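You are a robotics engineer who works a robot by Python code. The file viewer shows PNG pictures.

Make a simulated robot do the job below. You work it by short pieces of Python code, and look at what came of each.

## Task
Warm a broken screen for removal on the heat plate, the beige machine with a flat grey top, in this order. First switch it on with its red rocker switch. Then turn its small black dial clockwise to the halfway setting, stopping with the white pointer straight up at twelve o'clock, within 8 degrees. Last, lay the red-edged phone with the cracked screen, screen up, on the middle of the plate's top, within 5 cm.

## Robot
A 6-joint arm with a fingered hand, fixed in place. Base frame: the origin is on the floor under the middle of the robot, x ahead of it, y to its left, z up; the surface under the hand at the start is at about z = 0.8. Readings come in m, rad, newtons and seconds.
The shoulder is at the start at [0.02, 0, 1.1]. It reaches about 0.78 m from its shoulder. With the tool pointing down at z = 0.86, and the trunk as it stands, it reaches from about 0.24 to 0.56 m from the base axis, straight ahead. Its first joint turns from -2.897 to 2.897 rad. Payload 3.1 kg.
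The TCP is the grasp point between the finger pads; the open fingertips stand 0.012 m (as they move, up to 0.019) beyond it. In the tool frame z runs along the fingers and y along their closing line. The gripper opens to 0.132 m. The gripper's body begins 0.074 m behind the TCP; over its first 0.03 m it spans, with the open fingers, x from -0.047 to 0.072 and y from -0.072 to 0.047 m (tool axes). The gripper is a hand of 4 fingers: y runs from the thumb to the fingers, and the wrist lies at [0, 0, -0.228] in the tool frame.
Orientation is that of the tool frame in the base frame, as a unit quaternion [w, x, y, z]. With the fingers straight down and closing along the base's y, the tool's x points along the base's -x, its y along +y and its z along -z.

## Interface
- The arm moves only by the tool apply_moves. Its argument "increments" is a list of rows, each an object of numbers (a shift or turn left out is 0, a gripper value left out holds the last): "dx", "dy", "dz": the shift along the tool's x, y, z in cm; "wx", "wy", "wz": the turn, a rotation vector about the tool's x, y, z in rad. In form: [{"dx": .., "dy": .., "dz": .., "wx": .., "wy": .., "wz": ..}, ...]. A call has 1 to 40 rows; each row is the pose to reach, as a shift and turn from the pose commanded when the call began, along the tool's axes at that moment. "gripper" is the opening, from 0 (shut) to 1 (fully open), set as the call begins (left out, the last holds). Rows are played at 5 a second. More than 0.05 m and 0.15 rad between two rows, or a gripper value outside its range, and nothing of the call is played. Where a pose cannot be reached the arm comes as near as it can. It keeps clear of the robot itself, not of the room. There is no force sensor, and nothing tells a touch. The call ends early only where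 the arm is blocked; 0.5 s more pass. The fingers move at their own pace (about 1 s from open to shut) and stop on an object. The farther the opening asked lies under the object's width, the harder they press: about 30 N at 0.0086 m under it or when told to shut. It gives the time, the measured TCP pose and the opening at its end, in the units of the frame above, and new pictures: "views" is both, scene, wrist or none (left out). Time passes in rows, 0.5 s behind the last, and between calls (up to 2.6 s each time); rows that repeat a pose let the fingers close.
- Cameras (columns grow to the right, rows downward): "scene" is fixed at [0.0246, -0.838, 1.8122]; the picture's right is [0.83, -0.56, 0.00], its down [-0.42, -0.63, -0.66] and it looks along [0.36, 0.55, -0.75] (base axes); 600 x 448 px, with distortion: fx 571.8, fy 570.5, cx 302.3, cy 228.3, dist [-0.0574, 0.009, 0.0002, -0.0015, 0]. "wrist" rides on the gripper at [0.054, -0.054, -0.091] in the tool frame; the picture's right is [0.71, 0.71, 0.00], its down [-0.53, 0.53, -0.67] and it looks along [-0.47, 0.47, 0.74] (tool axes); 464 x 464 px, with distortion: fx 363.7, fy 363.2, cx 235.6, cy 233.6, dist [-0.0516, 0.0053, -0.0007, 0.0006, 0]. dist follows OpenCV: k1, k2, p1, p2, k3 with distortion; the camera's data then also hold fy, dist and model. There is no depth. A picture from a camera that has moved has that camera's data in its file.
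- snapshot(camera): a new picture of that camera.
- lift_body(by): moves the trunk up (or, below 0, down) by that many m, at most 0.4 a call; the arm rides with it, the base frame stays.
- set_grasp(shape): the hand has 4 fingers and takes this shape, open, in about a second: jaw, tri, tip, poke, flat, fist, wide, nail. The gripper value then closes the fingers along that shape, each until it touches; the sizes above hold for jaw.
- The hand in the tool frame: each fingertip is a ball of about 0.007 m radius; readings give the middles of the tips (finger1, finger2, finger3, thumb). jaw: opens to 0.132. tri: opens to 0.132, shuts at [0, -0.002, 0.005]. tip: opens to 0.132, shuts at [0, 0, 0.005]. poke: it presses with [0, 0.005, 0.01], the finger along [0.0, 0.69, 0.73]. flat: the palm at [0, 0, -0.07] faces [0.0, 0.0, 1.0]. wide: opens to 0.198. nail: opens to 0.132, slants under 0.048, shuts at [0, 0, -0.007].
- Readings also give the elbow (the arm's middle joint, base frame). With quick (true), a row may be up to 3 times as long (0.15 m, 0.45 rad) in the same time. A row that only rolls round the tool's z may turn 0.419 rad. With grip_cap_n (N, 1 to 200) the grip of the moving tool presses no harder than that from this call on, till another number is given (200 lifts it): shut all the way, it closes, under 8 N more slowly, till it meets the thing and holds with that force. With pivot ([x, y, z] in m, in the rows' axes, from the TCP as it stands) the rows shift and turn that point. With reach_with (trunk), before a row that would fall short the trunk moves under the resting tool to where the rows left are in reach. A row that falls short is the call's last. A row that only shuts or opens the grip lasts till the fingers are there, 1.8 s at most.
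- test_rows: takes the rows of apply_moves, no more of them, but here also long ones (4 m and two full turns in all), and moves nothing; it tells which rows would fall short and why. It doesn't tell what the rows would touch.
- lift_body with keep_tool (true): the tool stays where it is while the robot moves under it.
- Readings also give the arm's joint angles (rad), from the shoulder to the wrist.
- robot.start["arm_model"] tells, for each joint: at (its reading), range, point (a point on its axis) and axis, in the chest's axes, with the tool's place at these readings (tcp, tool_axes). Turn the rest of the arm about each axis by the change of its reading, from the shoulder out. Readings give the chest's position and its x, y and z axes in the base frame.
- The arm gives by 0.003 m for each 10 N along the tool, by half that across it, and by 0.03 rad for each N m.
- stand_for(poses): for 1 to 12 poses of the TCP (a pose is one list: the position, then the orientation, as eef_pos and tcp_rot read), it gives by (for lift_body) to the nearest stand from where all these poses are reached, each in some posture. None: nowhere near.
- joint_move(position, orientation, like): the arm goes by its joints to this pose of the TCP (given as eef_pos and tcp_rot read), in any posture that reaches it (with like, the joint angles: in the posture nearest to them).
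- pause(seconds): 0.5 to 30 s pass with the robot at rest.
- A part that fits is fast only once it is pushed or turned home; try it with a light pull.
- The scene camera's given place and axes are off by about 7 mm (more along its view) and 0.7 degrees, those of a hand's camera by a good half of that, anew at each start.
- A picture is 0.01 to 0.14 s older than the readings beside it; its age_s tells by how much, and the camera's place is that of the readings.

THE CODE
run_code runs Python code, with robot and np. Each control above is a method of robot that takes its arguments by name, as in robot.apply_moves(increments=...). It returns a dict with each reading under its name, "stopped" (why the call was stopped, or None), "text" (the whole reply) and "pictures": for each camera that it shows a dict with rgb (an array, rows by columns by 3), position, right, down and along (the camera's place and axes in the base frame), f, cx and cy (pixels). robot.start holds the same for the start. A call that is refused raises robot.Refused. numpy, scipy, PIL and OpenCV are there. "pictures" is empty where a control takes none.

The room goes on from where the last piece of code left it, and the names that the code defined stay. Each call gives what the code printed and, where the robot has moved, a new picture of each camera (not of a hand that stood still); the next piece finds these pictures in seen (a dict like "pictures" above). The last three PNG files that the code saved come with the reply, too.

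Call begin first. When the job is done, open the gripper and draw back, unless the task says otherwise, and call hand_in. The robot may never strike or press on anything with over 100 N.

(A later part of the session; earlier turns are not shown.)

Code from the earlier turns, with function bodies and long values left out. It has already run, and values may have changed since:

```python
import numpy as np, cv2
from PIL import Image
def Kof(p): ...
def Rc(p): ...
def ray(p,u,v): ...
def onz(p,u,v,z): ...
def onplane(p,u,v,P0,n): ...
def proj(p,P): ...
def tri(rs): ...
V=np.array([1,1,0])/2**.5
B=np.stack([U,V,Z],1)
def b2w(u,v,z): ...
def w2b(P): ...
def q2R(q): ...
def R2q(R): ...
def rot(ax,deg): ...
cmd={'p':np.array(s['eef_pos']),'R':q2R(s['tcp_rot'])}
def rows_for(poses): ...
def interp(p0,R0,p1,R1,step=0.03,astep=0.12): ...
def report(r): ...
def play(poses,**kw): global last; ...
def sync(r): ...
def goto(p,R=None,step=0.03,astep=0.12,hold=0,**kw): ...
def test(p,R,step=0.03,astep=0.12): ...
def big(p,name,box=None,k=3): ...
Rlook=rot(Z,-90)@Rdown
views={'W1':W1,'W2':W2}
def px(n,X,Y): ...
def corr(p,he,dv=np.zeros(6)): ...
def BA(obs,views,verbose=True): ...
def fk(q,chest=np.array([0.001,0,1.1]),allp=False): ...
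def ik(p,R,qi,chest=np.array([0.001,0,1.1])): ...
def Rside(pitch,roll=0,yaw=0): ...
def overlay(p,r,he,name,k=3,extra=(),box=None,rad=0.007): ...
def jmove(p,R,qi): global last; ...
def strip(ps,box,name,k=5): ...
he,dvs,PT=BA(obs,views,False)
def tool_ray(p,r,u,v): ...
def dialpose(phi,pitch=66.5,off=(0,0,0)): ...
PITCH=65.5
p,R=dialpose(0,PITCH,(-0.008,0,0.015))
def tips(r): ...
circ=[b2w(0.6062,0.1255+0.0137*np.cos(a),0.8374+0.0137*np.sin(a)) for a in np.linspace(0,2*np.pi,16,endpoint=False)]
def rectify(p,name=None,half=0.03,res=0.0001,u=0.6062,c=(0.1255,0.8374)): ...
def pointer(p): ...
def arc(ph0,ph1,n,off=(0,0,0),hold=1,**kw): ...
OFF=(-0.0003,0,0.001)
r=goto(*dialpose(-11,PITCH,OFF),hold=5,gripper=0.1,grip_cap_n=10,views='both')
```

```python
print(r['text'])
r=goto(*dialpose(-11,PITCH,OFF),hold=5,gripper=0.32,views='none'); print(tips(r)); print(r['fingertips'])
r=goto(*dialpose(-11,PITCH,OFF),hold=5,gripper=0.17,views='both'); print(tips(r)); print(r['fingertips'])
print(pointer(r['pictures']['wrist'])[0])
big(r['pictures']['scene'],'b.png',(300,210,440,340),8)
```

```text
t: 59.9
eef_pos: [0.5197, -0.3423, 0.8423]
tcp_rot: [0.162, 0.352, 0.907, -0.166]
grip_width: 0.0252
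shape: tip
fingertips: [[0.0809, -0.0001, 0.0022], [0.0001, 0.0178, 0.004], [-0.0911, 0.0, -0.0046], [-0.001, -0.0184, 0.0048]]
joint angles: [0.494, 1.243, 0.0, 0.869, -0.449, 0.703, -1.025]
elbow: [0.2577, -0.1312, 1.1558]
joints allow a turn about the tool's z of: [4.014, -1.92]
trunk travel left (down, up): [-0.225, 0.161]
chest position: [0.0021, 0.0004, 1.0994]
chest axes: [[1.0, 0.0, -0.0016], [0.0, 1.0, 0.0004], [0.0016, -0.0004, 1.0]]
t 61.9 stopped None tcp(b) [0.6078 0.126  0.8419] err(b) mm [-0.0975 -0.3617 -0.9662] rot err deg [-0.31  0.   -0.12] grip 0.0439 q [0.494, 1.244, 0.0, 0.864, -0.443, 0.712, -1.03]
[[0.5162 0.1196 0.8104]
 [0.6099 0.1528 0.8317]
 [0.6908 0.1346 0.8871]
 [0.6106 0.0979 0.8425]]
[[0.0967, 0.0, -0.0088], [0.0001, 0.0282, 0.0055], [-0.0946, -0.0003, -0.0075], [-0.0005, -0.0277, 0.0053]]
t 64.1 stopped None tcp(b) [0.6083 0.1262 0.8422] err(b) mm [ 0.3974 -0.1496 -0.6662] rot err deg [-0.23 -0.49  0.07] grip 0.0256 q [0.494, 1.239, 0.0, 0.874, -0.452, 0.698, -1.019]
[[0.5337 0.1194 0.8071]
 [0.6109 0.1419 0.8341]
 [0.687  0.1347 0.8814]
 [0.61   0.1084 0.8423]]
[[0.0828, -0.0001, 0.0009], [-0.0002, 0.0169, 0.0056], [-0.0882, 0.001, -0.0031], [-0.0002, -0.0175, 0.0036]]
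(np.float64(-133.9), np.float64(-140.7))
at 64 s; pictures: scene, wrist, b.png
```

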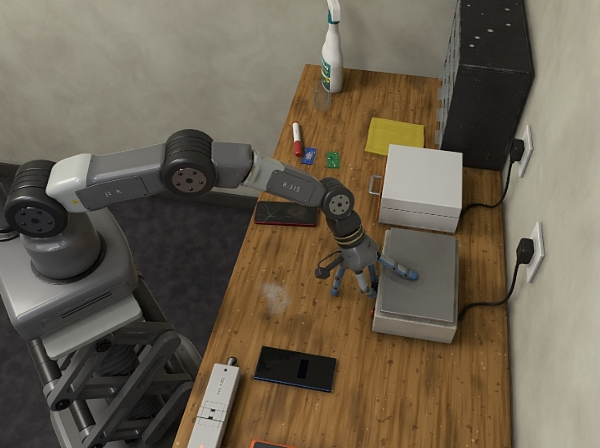

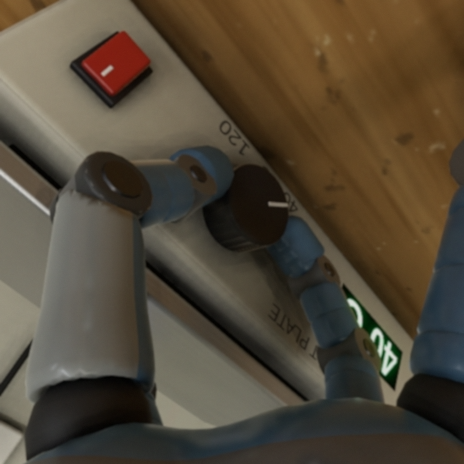

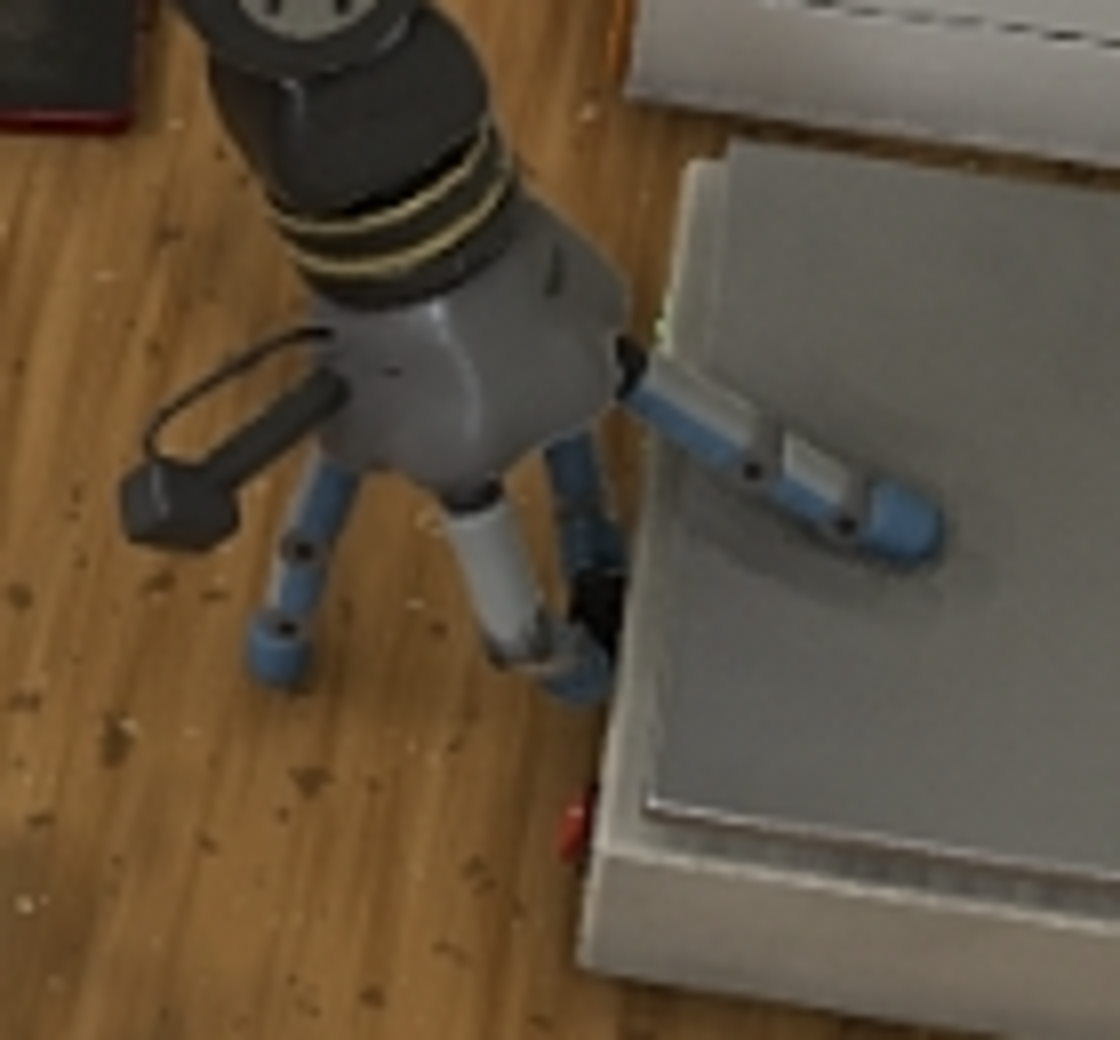

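```python
r=goto(*dialpose(-11,PITCH,OFF),hold=5,gripper=0.32,views='none')
r=goto(*dialpose(-11,PITCH,(-0.008,0,0.015)),step=0.005,views='none')
r=goto(*dialpose(0,PITCH,(-0.04,0,0.07)),hold=2,views='wrist'); print(pointer(r['pictures']['wrist'])[0])
for g in [0.2,0.1]:
    r=goto(cmd['p'],hold=7,gripper=g,views='none'); print(r['fingertips'])
```

```text
t 66.1 stopped None tcp(b) [0.6078 0.126  0.8419] err(b) mm [-0.0975 -0.3617 -0.9662] rot err deg [-0.4   0.06  0.01] grip 0.044 q [0.494, 1.243, 0.0, 0.864, -0.443, 0.712, -1.03]
t 67.3 stopped None tcp(b) [0.6004 0.1259 0.8577] err(b) mm [ 0.1778 -0.4324  0.8338] rot err deg [-0.4   0.06  0.01] grip 0.044 q [0.49, 1.168, 0.0, 0.962, -0.456, 0.693, -1.012]
t 68.5 stopped None tcp(b) [0.5683 0.1255 0.9127] err(b) mm [0.0752 0.0115 0.7502] rot err deg [ 0.16 -0.08 -0.15] grip 0.044 q [0.546, 0.874, 0.0, 1.318, -0.197, 0.539, -1.185]
(np.float64(-134.9), np.float64(-134.8))
t 71.0 stopped None tcp(b) [0.5682 0.1252 0.9129] err(b) mm [-0.0662 -0.2714  0.9502] rot err deg [ 0.16 -0.08 -0.15] grip 0.0273 q [0.546, 0.874, 0.0, 1.318, -0.197, 0.541, -1.185]
[[0.096, 0.0006, -0.0089], [0.0002, 0.0198, 0.0054], [-0.0959, -0.0005, -0.0108], [0.0006, -0.019, 0.0058]]
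t 73.6 stopped None tcp(b) [0.5682 0.1252 0.9129] err(b) mm [-0.0662 -0.2714  0.9502] rot err deg [ 0.16 -0.08 -0.15] grip 0.0134 q [0.546, 0.874, 0.0, 1.318, -0.197, 0.541, -1.185]
[[0.096, 0.0006, -0.0089], [0.0001, 0.0142, 0.0055], [-0.0963, -0.0003, -0.0095], [0.0006, -0.0132, 0.0053]]
at 74 s; pictures: scene, wrist
```

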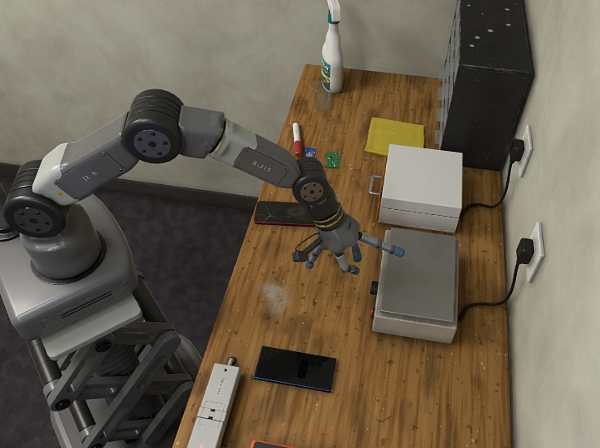

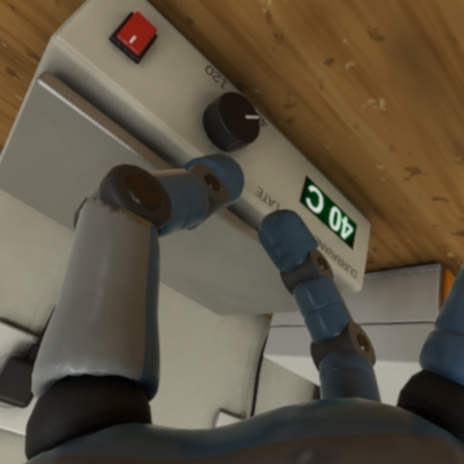

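```python
Rr=rot(V,-32)@Rlook
print(B.T@Rr)
r=goto(b2w(0.56,0.125,0.925),Rr,views='none')
r=robot.set_grasp(shape='poke')
r=goto(cmd['p'],hold=6,views='none'); print(r['fingertips'])
UT=0.6110
def rim(psi,rho,u=None):
    a=np.radians(psi); c=b2w(UT if u is None else u,0.1255-rho*np.sin(a),0.8374+rho*np.cos(a))
    return c-Rr@np.array([0,0,0.005]),Rr
for psi in [-25,0,25]:
    print(ik(*rim(psi,0.022),r['joint angles']))
r=goto(*rim(-25,0.036,0.600),step=0.015,views='none')
r=goto(*rim(-25,0.031),step=0.003,hold=2,views='both'); print(tips(r)); print(r['fingertips'][3])
overlay(r['pictures']['wrist'],r,he,'o1.png',4,extra=circ,box=(120,80,380,340))
big(r['pictures']['scene'],'b.png',(300,210,440,340),8)
```

```text
[[-0.5997  0.5997  0.5299]
 [ 0.7071  0.7071 -0.    ]
 [-0.3747  0.3747 -0.848 ]]
t 75.4 stopped None tcp(b) [0.5602 0.1241 0.9258] err(b) mm [ 0.2407 -0.9028  0.8   ] rot err deg [-0.13 -0.1  -0.08] grip 0.0134 q [0.532, 0.764, 0.0, 1.539, -0.433, 0.319, -0.159]
t 78.5 stopped None tcp(b) [0.5602 0.1237 0.9258] err(b) mm [ 0.17   -1.2563  0.8   ] rot err deg [-0.08  0.01 -0.23] grip 0.0 q [0.534, 0.763, 0.0, 1.539, -0.431, 0.319, -0.164]
[[0.0191, -0.0007, -0.0261], [0.0002, 0.0193, -0.0272], [-0.0185, -0.0002, -0.0262], [-0.001, 0.0, 0.0057]]
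(array([ 0.5344,  1.0808, -0.    ,  1.1765, -0.3802,  0.3636, -0.2141]), np.float64(2.5836676654158577e-10))
(array([ 0.5529,  1.0674, -0.    ,  1.1958, -0.3622,  0.3528, -0.2459]), np.float64(1.174779095312173e-10))
(array([ 0.5716,  1.0648, -0.    ,  1.2105, -0.3485,  0.3366, -0.2732]), np.float64(1.3925943833104155e-10))
t 79.9 stopped None tcp(b) [0.597  0.1397 0.8733] err(b) mm [-0.3401 -1.0607 -0.9673] rot err deg [-0.    0.09 -0.23] grip 0.0 q [0.522, 1.011, 0.0, 1.264, -0.412, 0.349, -0.176]
t 81.4 stopped None tcp(b) [0.6078 0.1388 0.869 ] err(b) mm [-0.5921  0.2039 -0.7358] rot err deg [-0.11  0.04 -0.39] grip 0.0 q [0.531, 1.059, 0.0, 1.187, -0.372, 0.374, -0.223]
[[0.582  0.1517 0.8837]
 [0.6047 0.1526 0.8992]
 [0.6049 0.1256 0.8981]
 [0.6114 0.1381 0.8645]]
[-0.001, 0.0, 0.0057]
at 81 s; pictures: scene, wrist, o1.png, b.png
```

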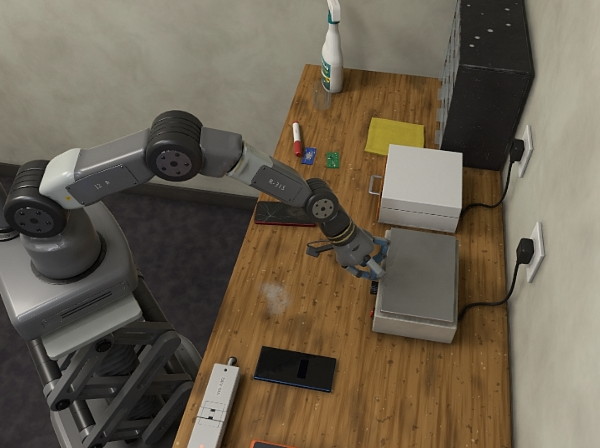

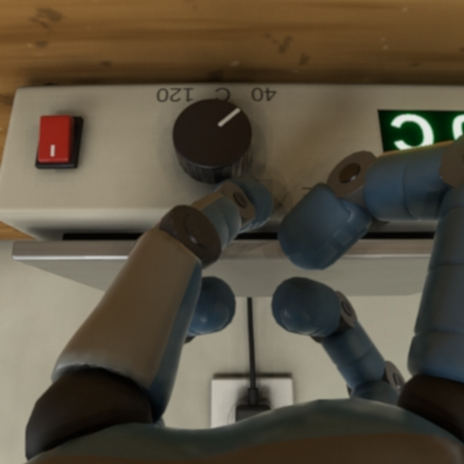

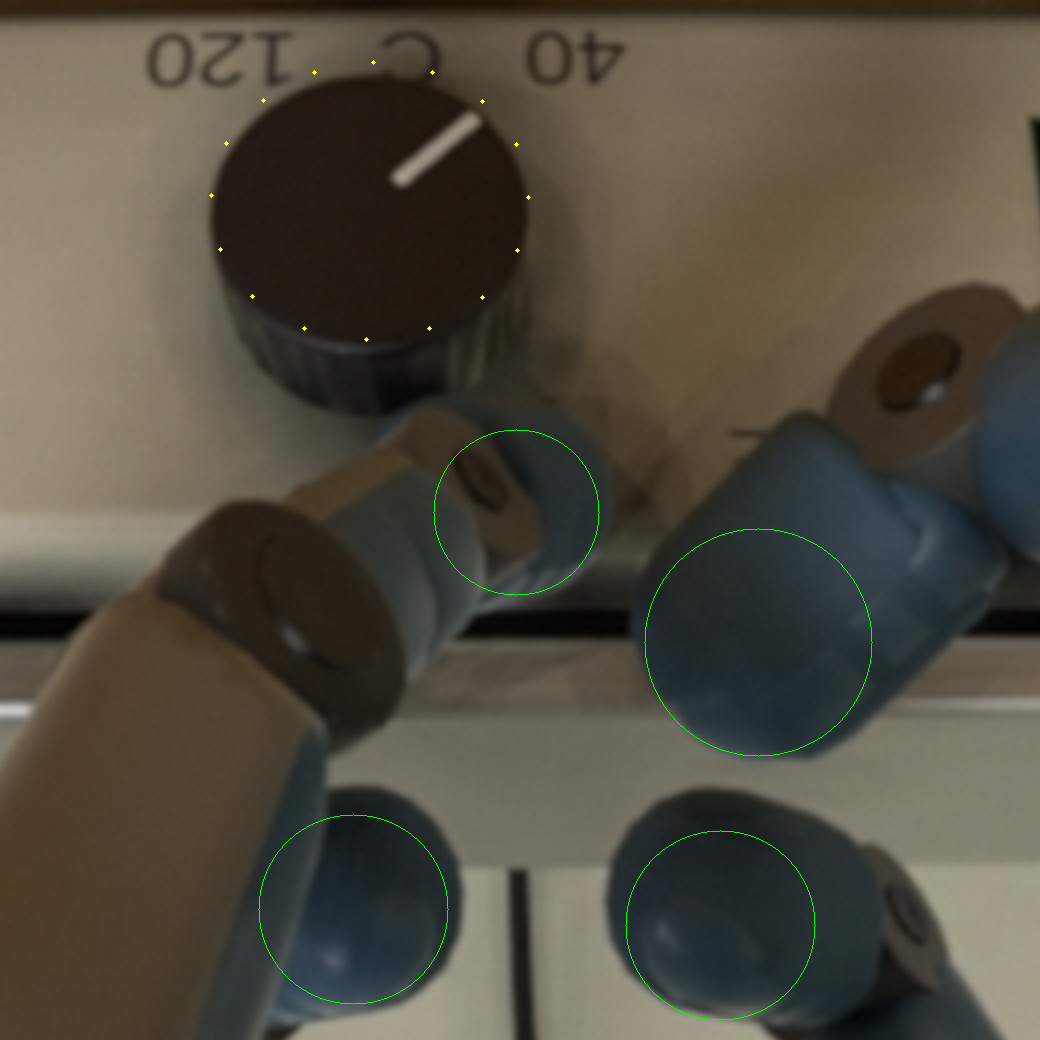

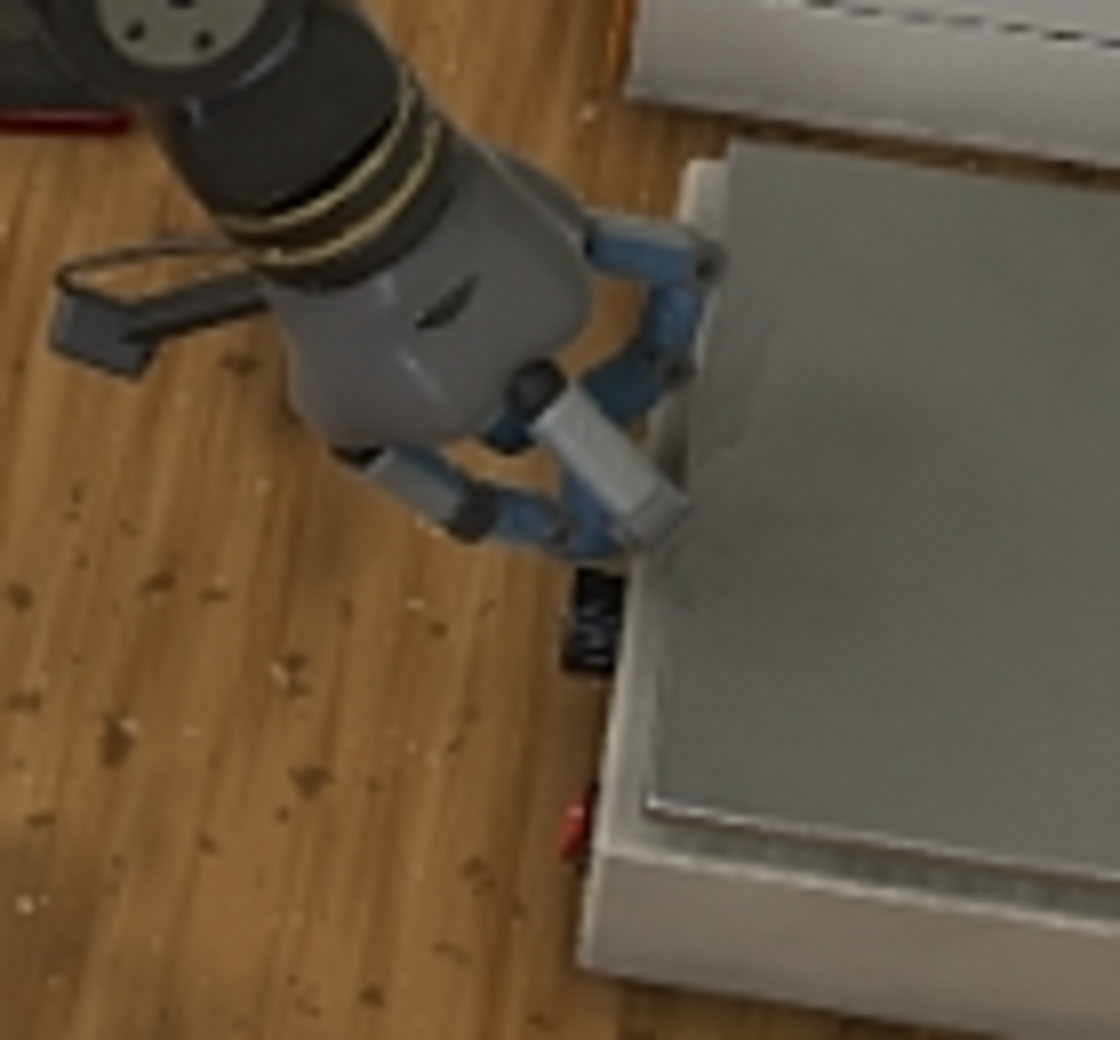

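```python
UT=0.6100
base=np.array(r['fingertips'][3])
def st(r):
    t=tips(r)[3]; d=np.array(r['fingertips'][3])-base
    print('   thumb',t,'rho',round(np.hypot(t[1]-0.1255,t[2]-0.8374)*1000,1),'psi',round(np.degrees(np.arctan2(0.1255-t[1],t[2]-0.8374)),1),'defl mm',d*1000,'ptr',pointer(r['pictures']['wrist'])[0] if 'wrist' in r['pictures'] else None)
    return np.linalg.norm(d)
for rho in [0.027,0.025,0.023,0.021]:
    r=goto(*rim(-25,rho),step=0.001,hold=1,views='wrist')
    if st(r)>0.0018: break
overlay(r['pictures']['wrist'],r,he,'o1.png',4,extra=circ,box=(120,80,380,340))
```

```text
t 82.7 stopped None tcp(b) [0.6074 0.1368 0.8652] err(b) mm [ 0.0543 -0.1562 -0.9106] rot err deg [-0.08  0.01 -0.23] grip 0.0 q [0.534, 1.058, 0.0, 1.199, -0.379, 0.361, -0.218]
   thumb [0.611  0.1361 0.8607] rho 25.6 psi -24.3 defl mm [0. 0. 0.] ptr (np.float64(-134.0), np.float64(-134.7))
t 83.6 stopped None tcp(b) [0.607  0.1345 0.8641] err(b) mm [-0.3699 -1.5737 -0.1979] rot err deg [-0.08  0.01 -0.23] grip 0.0 q [0.536, 1.061, 0.0, 1.201, -0.38, 0.358, -0.218]
   thumb [0.6106 0.1338 0.8596] rho 23.7 psi -20.4 defl mm [0. 0. 0.] ptr (np.float64(-133.8), np.float64(-133.7))
t 84.8 stopped None tcp(b) [0.6078 0.1346 0.8629] err(b) mm [ 0.4079 -0.6578  0.4147] rot err deg [-0.08  0.01 -0.23] grip 0.0 q [0.538, 1.066, 0.0, 1.196, -0.38, 0.356, -0.218]
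   thumb [0.6114 0.1339 0.8584] rho 22.6 psi -21.7 defl mm [0. 0. 0.] ptr (np.float64(-133.9), np.float64(-128.8))
t 85.8 stopped None tcp(b) [0.6065 0.1343 0.8608] err(b) mm [-0.8649 -0.0954  0.1273] rot err deg [-0.08  0.01 -0.23] grip 0.0 q [0.539, 1.068, 0.0, 1.199, -0.382, 0.349, -0.218]
   thumb [0.6101 0.1336 0.8563] rho 20.6 psi -23.1 defl mm [0. 0. 0.] ptr (np.float64(-133.8), np.float64(-130.6))
at 86 s; pictures: scene, wrist, o1.png
```

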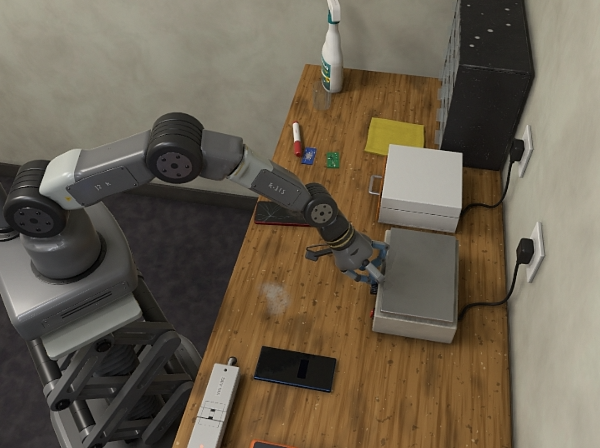

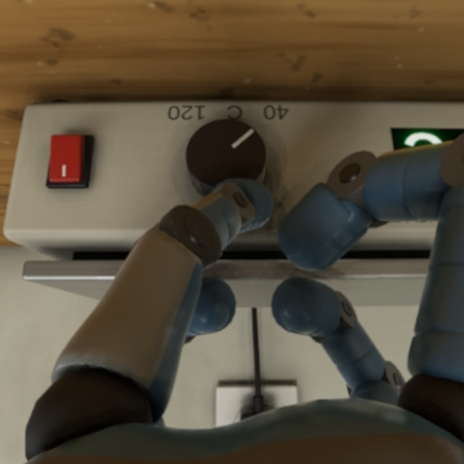

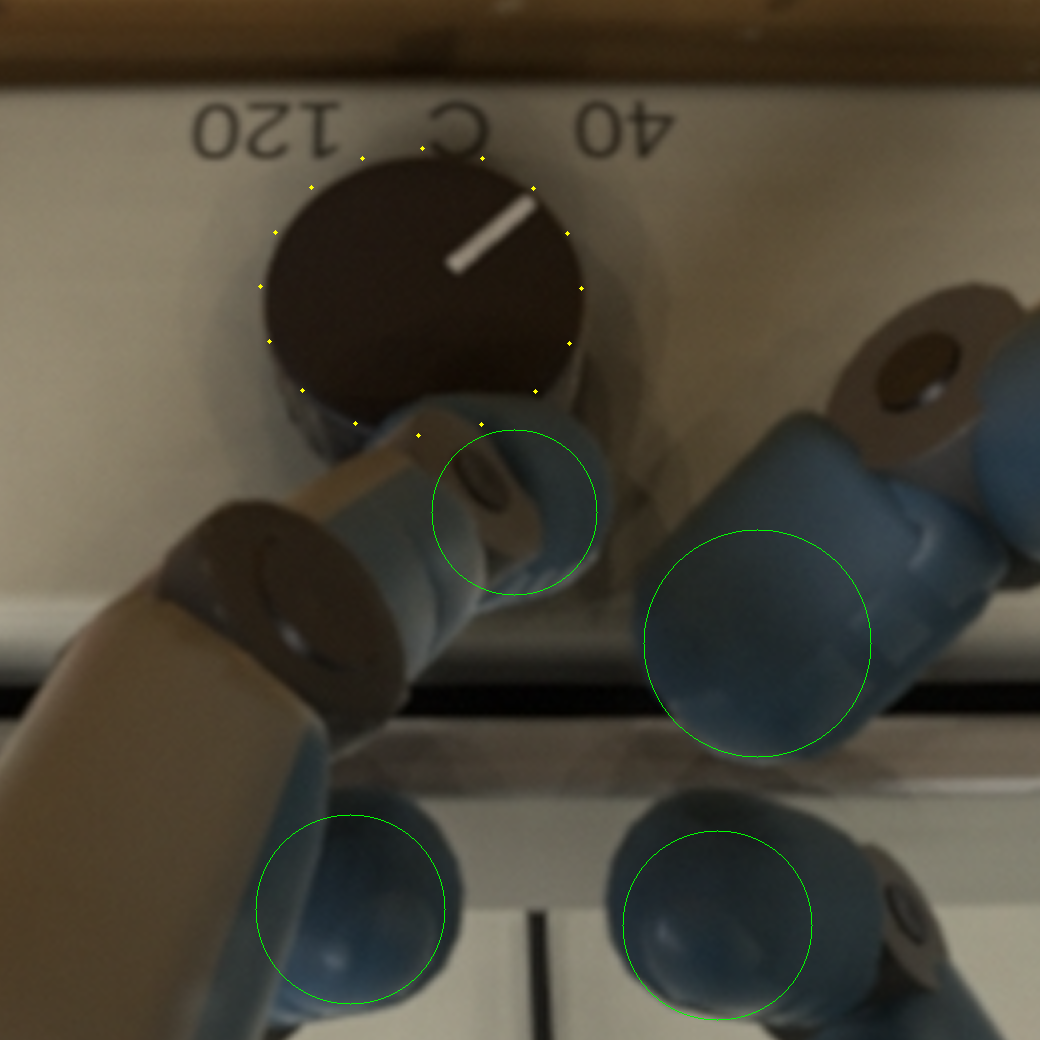

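```python
for rho in [0.0195,0.018,0.0165]:
    r=goto(*rim(-25,rho),step=0.001,hold=1,views='wrist')
    if st(r)>0.0015: break
overlay(r['pictures']['wrist'],r,he,'o1.png',4,extra=circ,box=(120,80,380,340))
```

```text
t 86.9 stopped None tcp(b) [0.608  0.1322 0.8607] err(b) mm [ 0.62   -1.5121  1.3868] rot err deg [-0.08  0.01 -0.23] grip 0.0 q [0.541, 1.07, 0.0, 1.201, -0.384, 0.347, -0.216]
   thumb [0.6113 0.1329 0.8565] rho 20.5 psi -21.3 defl mm [ 1.1  0.9 -0.4] ptr (np.float64(-133.6), np.float64(-123.5))
t 88.0 stopped None tcp(b) [0.6066 0.1329 0.8591] err(b) mm [-0.7942 -0.1711  1.1462] rot err deg [-0.16 -0.07 -0.23] grip 0.0 q [0.539, 1.072, 0.0, 1.203, -0.389, 0.344, -0.211]
   thumb [0.6092 0.1333 0.8558] rho 20.0 psi -23.0 defl mm [ 0.9  0.6 -1.5] ptr (np.float64(-135.9), np.float64(-127.3))
at 88 s; pictures: scene, wrist, o1.png
```

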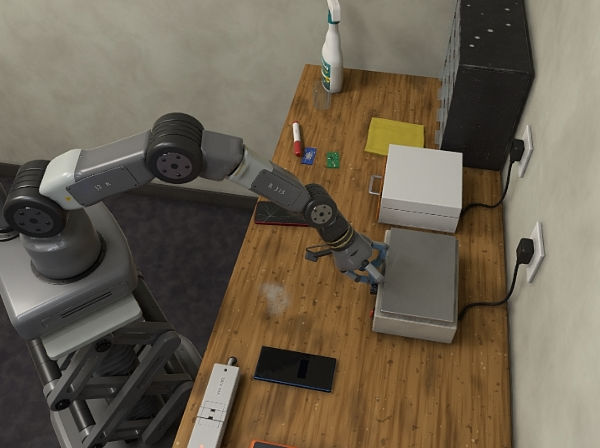

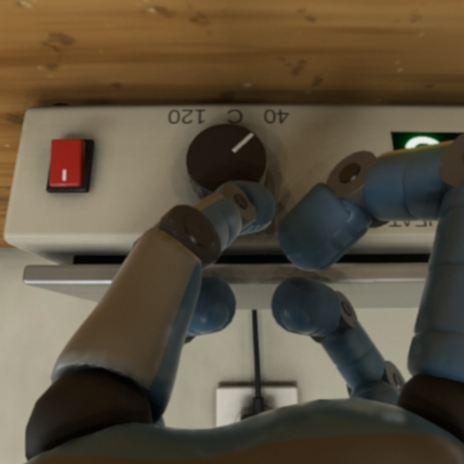

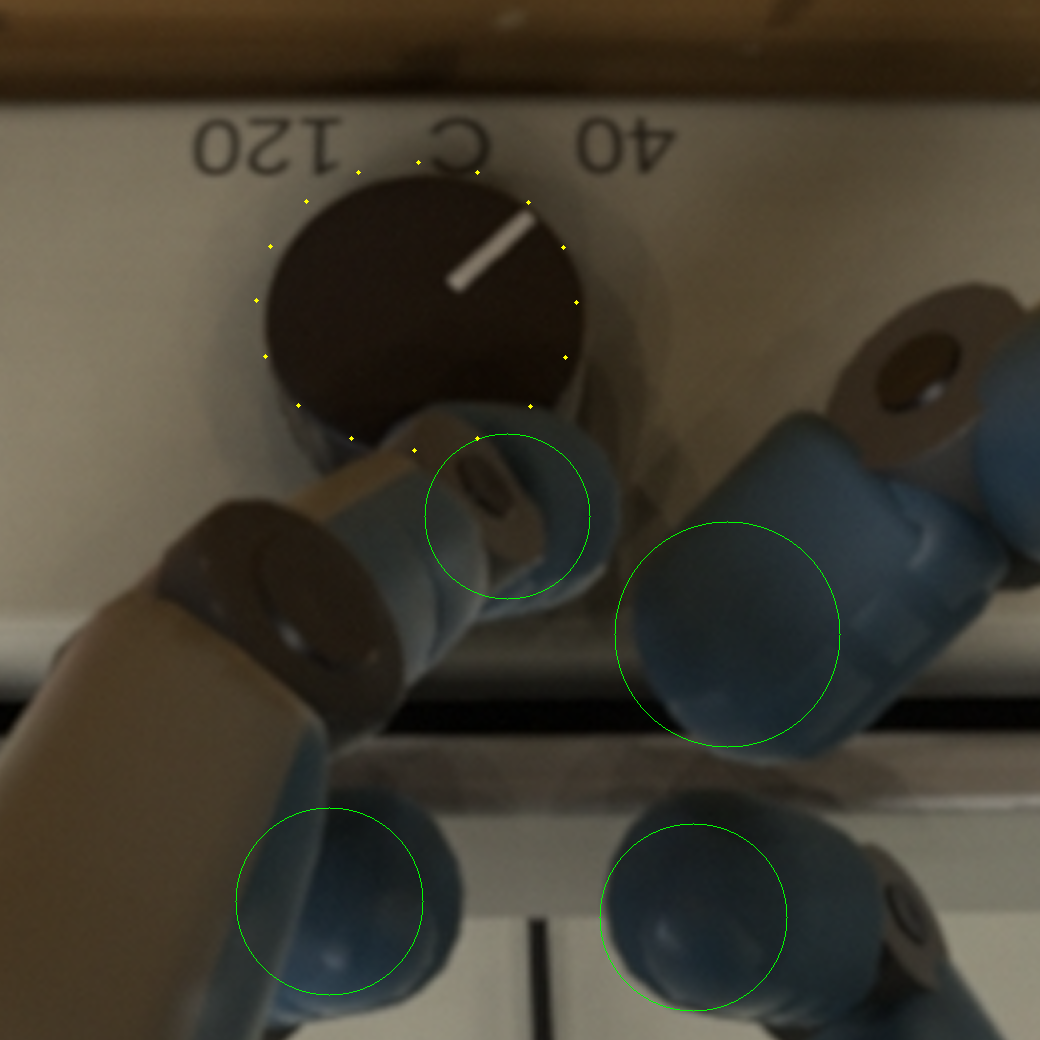

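```python
def sweep(a0,a1,rho,dstep=3,**kw):
    n=int(max(1,np.ceil(abs(a1-a0)/dstep)))
    ps=[rim(a,rho) for a in np.linspace(a0,a1,n+1)[1:]]
    return play(ps+[ps[-1]],**kw)
r=sweep(-25,5,0.0175,views='wrist'); st(r)
overlay(r['pictures']['wrist'],r,he,'o1.png',4,extra=circ,box=(120,80,380,340))
```

```text
t 90.3 stopped None tcp(b) [0.6064 0.1247 0.862 ] err(b) mm [-0.9356  0.7589  2.9264] rot err deg [-0.43 -0.14 -0.28] grip 0.0 q [0.557, 1.059, 0.0, 1.218, -0.368, 0.332, -0.246]
   thumb [0.6091 0.1251 0.8587] rho 21.3 psi 1.1 defl mm [ 0.9  0.6 -1.5] ptr (np.float64(-99.8), np.float64(-105.0))
at 90 s; pictures: scene, wrist, o1.png
```

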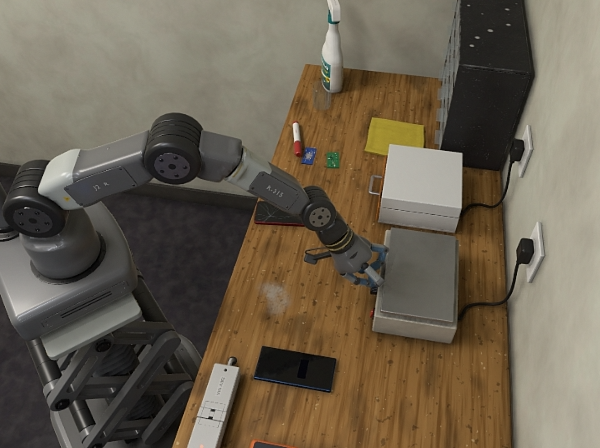

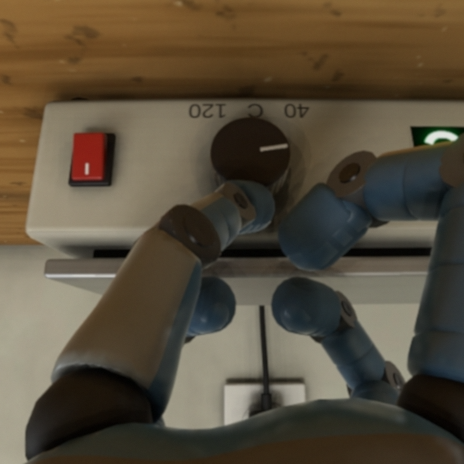

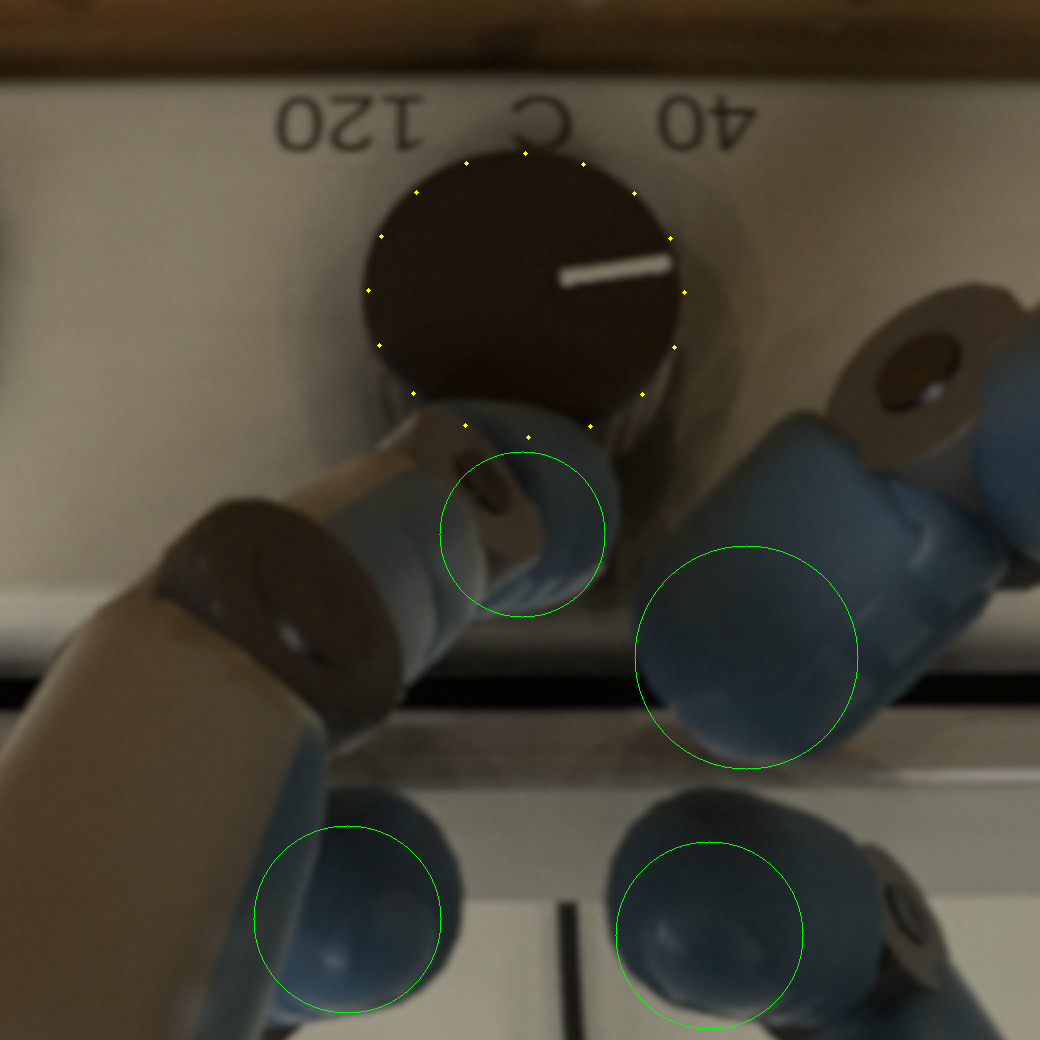

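```python
r=sweep(5,28,0.0178,views='wrist'); st(r)
r=goto(*rim(28,0.027),step=0.002,hold=1,views='wrist'); st(r)
r=sweep(28,-27,0.027,dstep=10,views='none')
r=goto(*rim(-27,0.018),step=0.0015,hold=1,views='wrist'); st(r)
r=sweep(-27,5,0.0177,views='both'); st(r)
overlay(r['pictures']['wrist'],r,he,'o1.png',4,extra=circ,box=(120,80,380,340))
```

```text
t 92.6 stopped None tcp(b) [0.6072 0.1145 0.8565] err(b) mm [-0.1578 -2.6628 -0.8567] rot err deg [-0.08  0.04 -0.31] grip 0.0 q [0.574, 1.063, 0.0, 1.229, -0.361, 0.321, -0.267]
   thumb [0.6067 0.1077 0.8444] rho 19.1 psi 68.5 defl mm [ 1.1 -9.6  4.3] ptr (np.float64(-10.7), np.float64(-6.3))
t 94.2 stopped None tcp(b) [0.6064 0.1116 0.8642] err(b) mm [-0.9356 -1.2428 -1.2798] rot err deg [-0.08  0.04 -0.31] grip 0.0 q [0.581, 1.04, 0.0, 1.241, -0.337, 0.326, -0.297]
   thumb [0.6089 0.1113 0.86  ] rho 26.7 psi 32.2 defl mm [ 0.9 -0.3 -0.8] ptr (np.float64(-76.3), np.float64(-88.8))
t 95.7 stopped None tcp(b) [0.6086 0.1364 0.8654] err(b) mm [ 1.2564 -1.3568 -0.2974] rot err deg [-0.08  0.01 -0.23] grip 0.0 q [0.532, 1.063, 0.0, 1.192, -0.379, 0.365, -0.218]
t 97.6 stopped None tcp(b) [0.6078 0.1345 0.8586] err(b) mm [0.4786 0.8199 0.9216] rot err deg [-0.16  0.09 -0.2 ] grip 0.0 q [0.539, 1.075, 0.0, 1.199, -0.389, 0.344, -0.211]
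   thumb [0.6114 0.1363 0.8562] rho 21.7 psi -29.8 defl mm [ 1.   2.5 -1.8] ptr (np.float64(-79.5), np.float64(-84.7))
t 100.4 stopped None tcp(b) [0.6071 0.125  0.8619] err(b) mm [-0.2285  1.0591  2.6271] rot err deg [-0.43 -0.14 -0.28] grip 0.0 q [0.559, 1.059, 0.0, 1.22, -0.368, 0.33, -0.246]
   thumb [0.6102 0.1255 0.8577] rho 20.3 psi -0.1 defl mm [ 1.1  0.6 -0.5] ptr (np.float64(-39.6), np.float64(-42.1))
at 100 s; pictures: scene, wrist, o1.png
```

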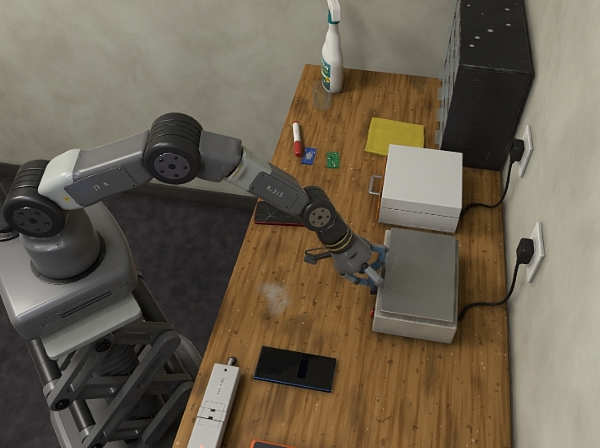

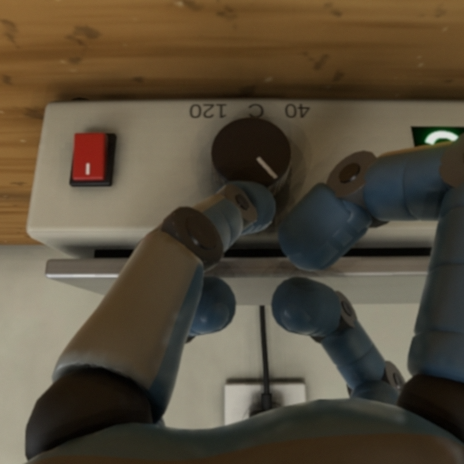

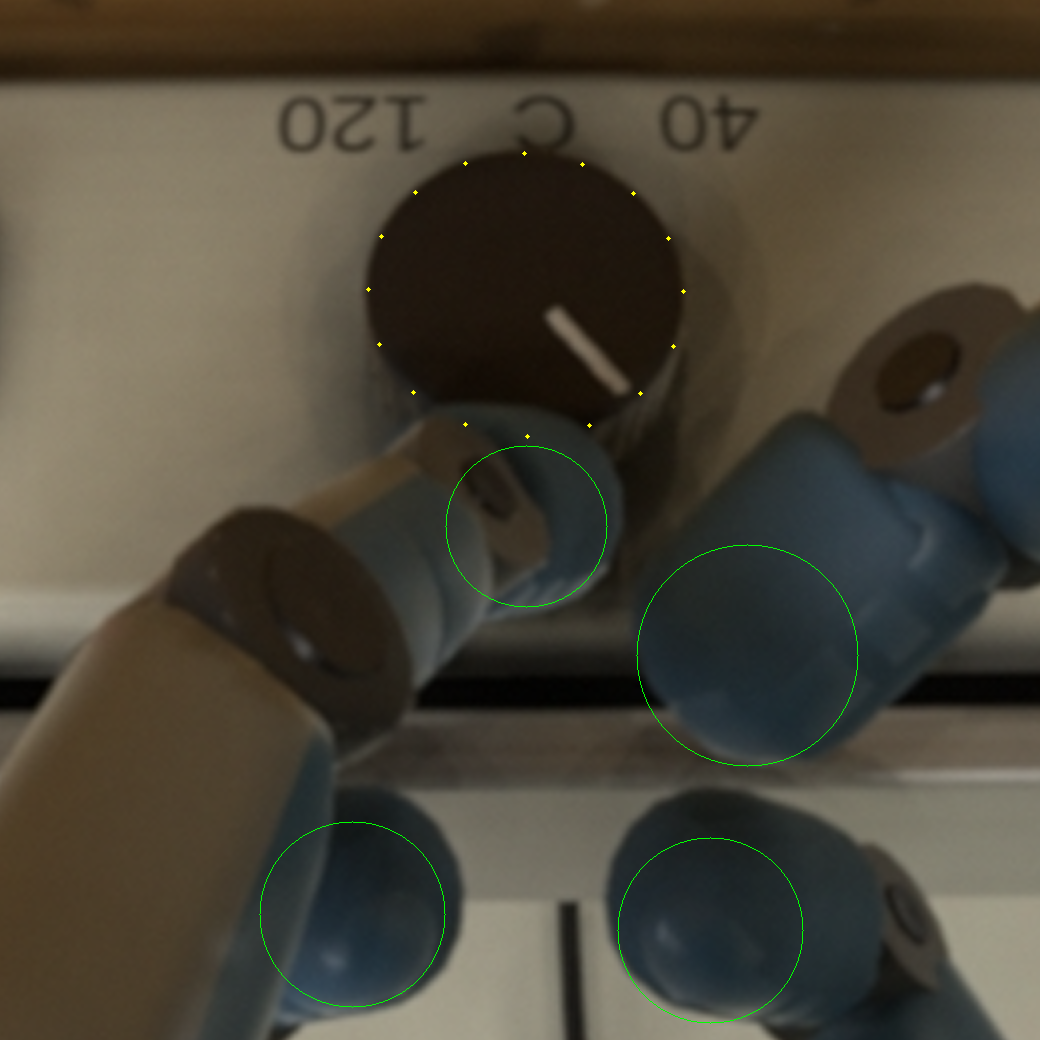

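```python
r=goto(*rim(5,0.027),step=0.002,hold=1,views='wrist'); st(r)
r=sweep(5,-27,0.027,dstep=10,views='none')
r=goto(*rim(-27,0.0182),step=0.0015,hold=1,views='wrist'); st(r)
r=sweep(-27,-7,0.018,views='wrist'); st(r)
r=goto(*rim(-7,0.027),step=0.002,hold=1,views='both'); st(r)
overlay(r['pictures']['wrist'],r,he,'o1.png',4,extra=circ,box=(120,80,380,340))
```

```text
t 102.1 stopped None tcp(b) [0.6072 0.1223 0.8682] err(b) mm [-0.1578 -0.888  -0.3375] rot err deg [-0.    0.12 -0.31] grip 0.0 q [0.56, 1.044, 0.0, 1.222, -0.353, 0.347, -0.265]
   thumb [0.608  0.118  0.8592] rho 23.0 psi 19.0 defl mm [ 0.9 -5.9  2.4] ptr (np.float64(-9.5), np.float64(-14.7))
t 103.4 stopped None tcp(b) [0.6066 0.138  0.8658] err(b) mm [-0.7942  0.2695  0.1026] rot err deg [-0.   -0.07 -0.27] grip 0.0 q [0.531, 1.061, 0.0, 1.196, -0.382, 0.363, -0.215]
t 104.9 stopped None tcp(b) [0.6066 0.1334 0.859 ] err(b) mm [-0.7942 -0.4023  1.1434] rot err deg [-0.16 -0.07 -0.23] grip 0.0 q [0.541, 1.072, 0.0, 1.201, -0.387, 0.344, -0.215]
   thumb [0.6094 0.1347 0.8564] rho 21.1 psi -25.8 defl mm [ 1.2  1.7 -2. ] ptr (np.float64(-9.8), np.float64(-5.7))
t 106.7 stopped None tcp(b) [0.6061 0.1278 0.8607] err(b) mm [-1.2185  0.1513  1.1939] rot err deg [-0.19 -0.19 -0.42] grip 0.0 q [0.552, 1.061, 0.0, 1.213, -0.374, 0.339, -0.237]
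   thumb [0.6095 0.1285 0.8568] rho 19.6 psi -8.8 defl mm [ 0.9  1.  -0.6] ptr (np.float64(15.0), np.float64(14.3))
t 108.5 stopped None tcp(b) [0.6054 0.1287 0.8681] err(b) mm [-1.9256 -0.097  -0.339 ] rot err deg [-0.04 -0.03 -0.42] grip 0.0 q [0.548, 1.044, 0.0, 1.222, -0.368, 0.351, -0.239]
   thumb [0.6081 0.1276 0.8624] rho 25.1 psi -4.9 defl mm [ 0.8 -1.3  0.5] ptr (np.float64(17.2), np.float64(17.1))
at 109 s; pictures: scene, wrist, o1.png
```

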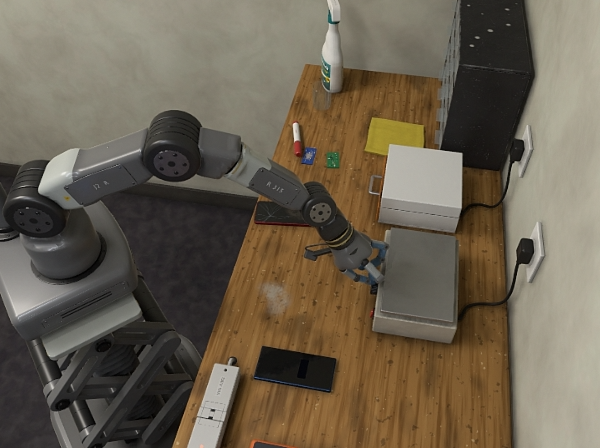

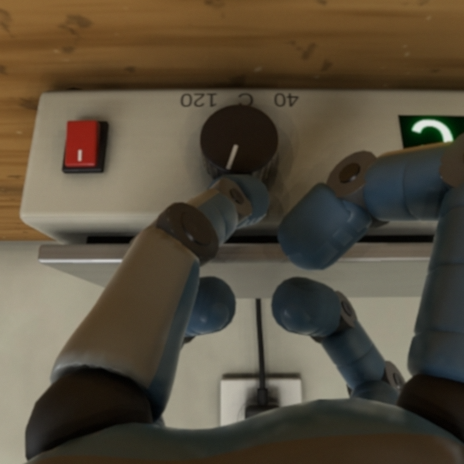

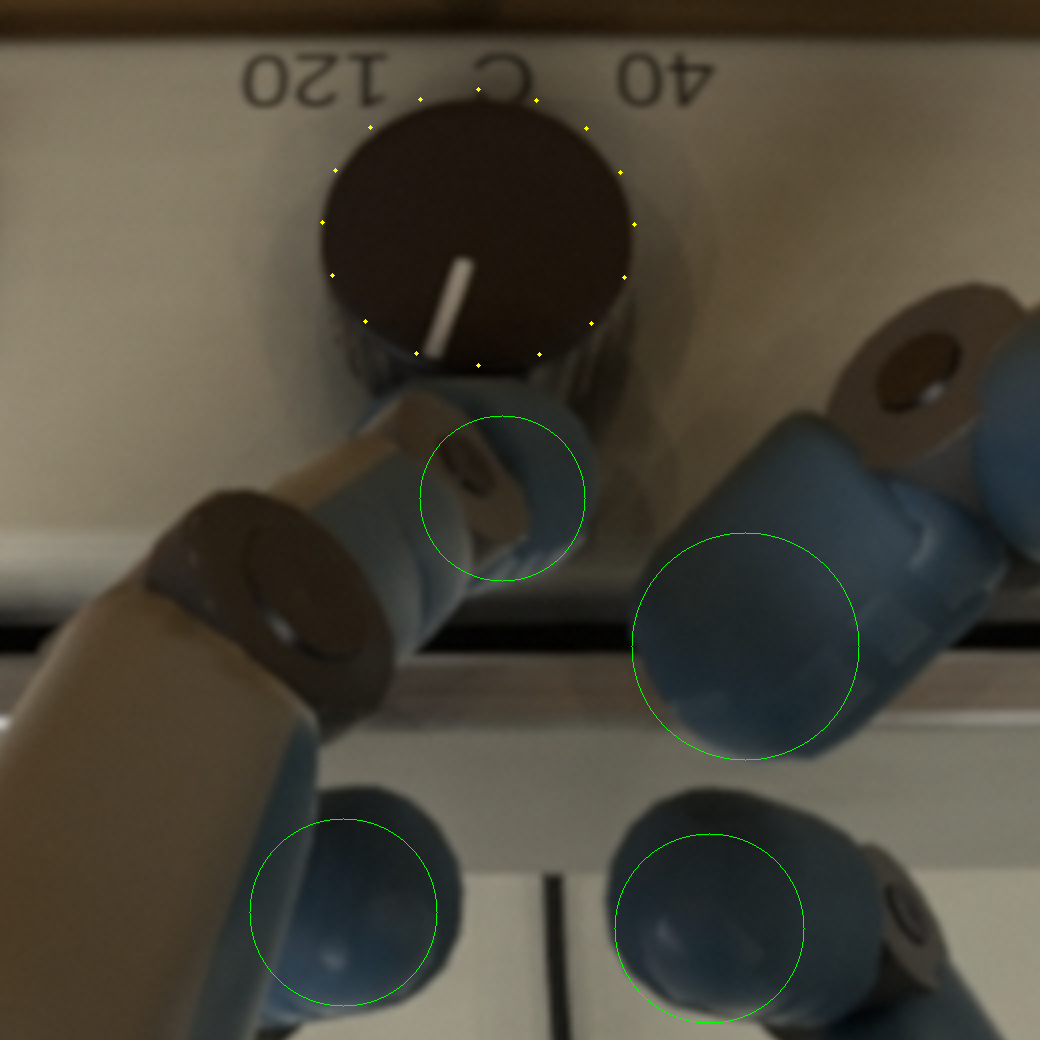

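```python
r=sweep(-7,-14,0.027,views='none')
r=goto(*rim(-14,0.027),hold=4,views='wrist'); st(r)
r=goto(*rim(-14,0.019),step=0.002,hold=0,views='wrist'); st(r)
psi=-14
for i in range(6):
    a=pointer(r['pictures']['wrist'])[0][0]
    if a<2: break
    d=min(6,max(2,a/1.6)); r=sweep(psi,psi-d,0.019,views='wrist'); psi-=d; st(r)
r=goto(*rim(psi,0.032),step=0.005,hold=3,views='both'); st(r)
rectify(r['pictures']['wrist'],'a.png',half=0.04)
```

```text
t 109.5 stopped None tcp(b) [0.6064 0.1311 0.8688] err(b) mm [-0.9356 -0.9343  0.9618] rot err deg [-0.04 -0.03 -0.42] grip 0.0 q [0.545, 1.047, 0.0, 1.213, -0.37, 0.356, -0.236]
t 110.5 stopped None tcp(b) [0.6064 0.1312 0.8688] err(b) mm [-0.9356 -0.7929  0.9618] rot err deg [-0.04 -0.03 -0.42] grip 0.0 q [0.543, 1.047, 0.0, 1.213, -0.37, 0.356, -0.236]
   thumb [0.6094 0.1311 0.8649] rho 28.0 psi -11.5 defl mm [ 0.6  0.2 -0.8] ptr (np.float64(17.1), np.float64(11.9))
t 111.8 stopped None tcp(b) [0.6074 0.1302 0.8608] err(b) mm [0.0543 0.1526 0.7241] rot err deg [-0.   -0.07 -0.27] grip 0.0 q [0.546, 1.066, 0.0, 1.206, -0.377, 0.342, -0.229]
   thumb [0.6099 0.1307 0.8577] rho 20.9 psi -14.5 defl mm [ 1.   0.7 -1.7] ptr (np.float64(17.1), np.float64(20.4))
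t 112.6 stopped None tcp(b) [0.6066 0.1308 0.8603] err(b) mm [-0.7942 -1.1836  0.8056] rot err deg [-0.16 -0.07 -0.23] grip 0.0 q [0.545, 1.066, 0.0, 1.21, -0.384, 0.34, -0.22]
   thumb [0.6105 0.1327 0.8561] rho 20.0 psi -21.0 defl mm [1.5 2.1 0. ] ptr (np.float64(11.1), np.float64(20.3))
t 113.4 stopped None tcp(b) [0.6062 0.1334 0.8607] err(b) mm [-1.1478 -0.398   1.9827] rot err deg [-0.24  0.01 -0.2 ] grip 0.0 q [0.541, 1.068, 0.0, 1.206, -0.386, 0.342, -0.215]
   thumb [0.6095 0.1339 0.857 ] rho 21.3 psi -23.3 defl mm [ 0.8  0.9 -0.8] ptr (np.float64(6.7), np.float64(9.3))
t 114.3 stopped None tcp(b) [0.607  0.1331 0.8606] err(b) mm [-0.3699 -1.9763  2.5365] rot err deg [-0.16 -0.07 -0.23] grip 0.0 q [0.538, 1.07, 0.0, 1.203, -0.391, 0.344, -0.208]
   thumb [0.6102 0.1336 0.8569] rho 21.1 psi -22.5 defl mm [ 0.8  0.9 -0.8] ptr (np.float64(2.4), np.float64(9.0))
t 115.0 stopped None tcp(b) [0.6073 0.1355 0.8587] err(b) mm [-0.0871 -0.1395  0.9799] rot err deg [-0.16 -0.07 -0.23] grip 0.0 q [0.536, 1.073, 0.0, 1.197, -0.393, 0.347, -0.204]
   thumb [0.6105 0.136  0.855 ] rho 20.5 psi -30.8 defl mm [ 0.8  0.9 -0.8] ptr (np.float64(-0.9), np.float64(-10.9))
t 116.2 stopped None tcp(b) [0.6078 0.1412 0.8689] err(b) mm [ 0.4079 -1.3369  0.1779] rot err deg [-0.08  0.01 -0.23] grip 0.0 q [0.524, 1.056, 0.0, 1.19, -0.38, 0.374, -0.209]
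   thumb [0.6113 0.1407 0.8647] rho 31.3 psi -29.1 defl mm [ 0.1  0.2 -0.3] ptr (np.float64(-1.3), np.float64(-2.0))
at 116 s; pictures: scene, wrist, a.png
```

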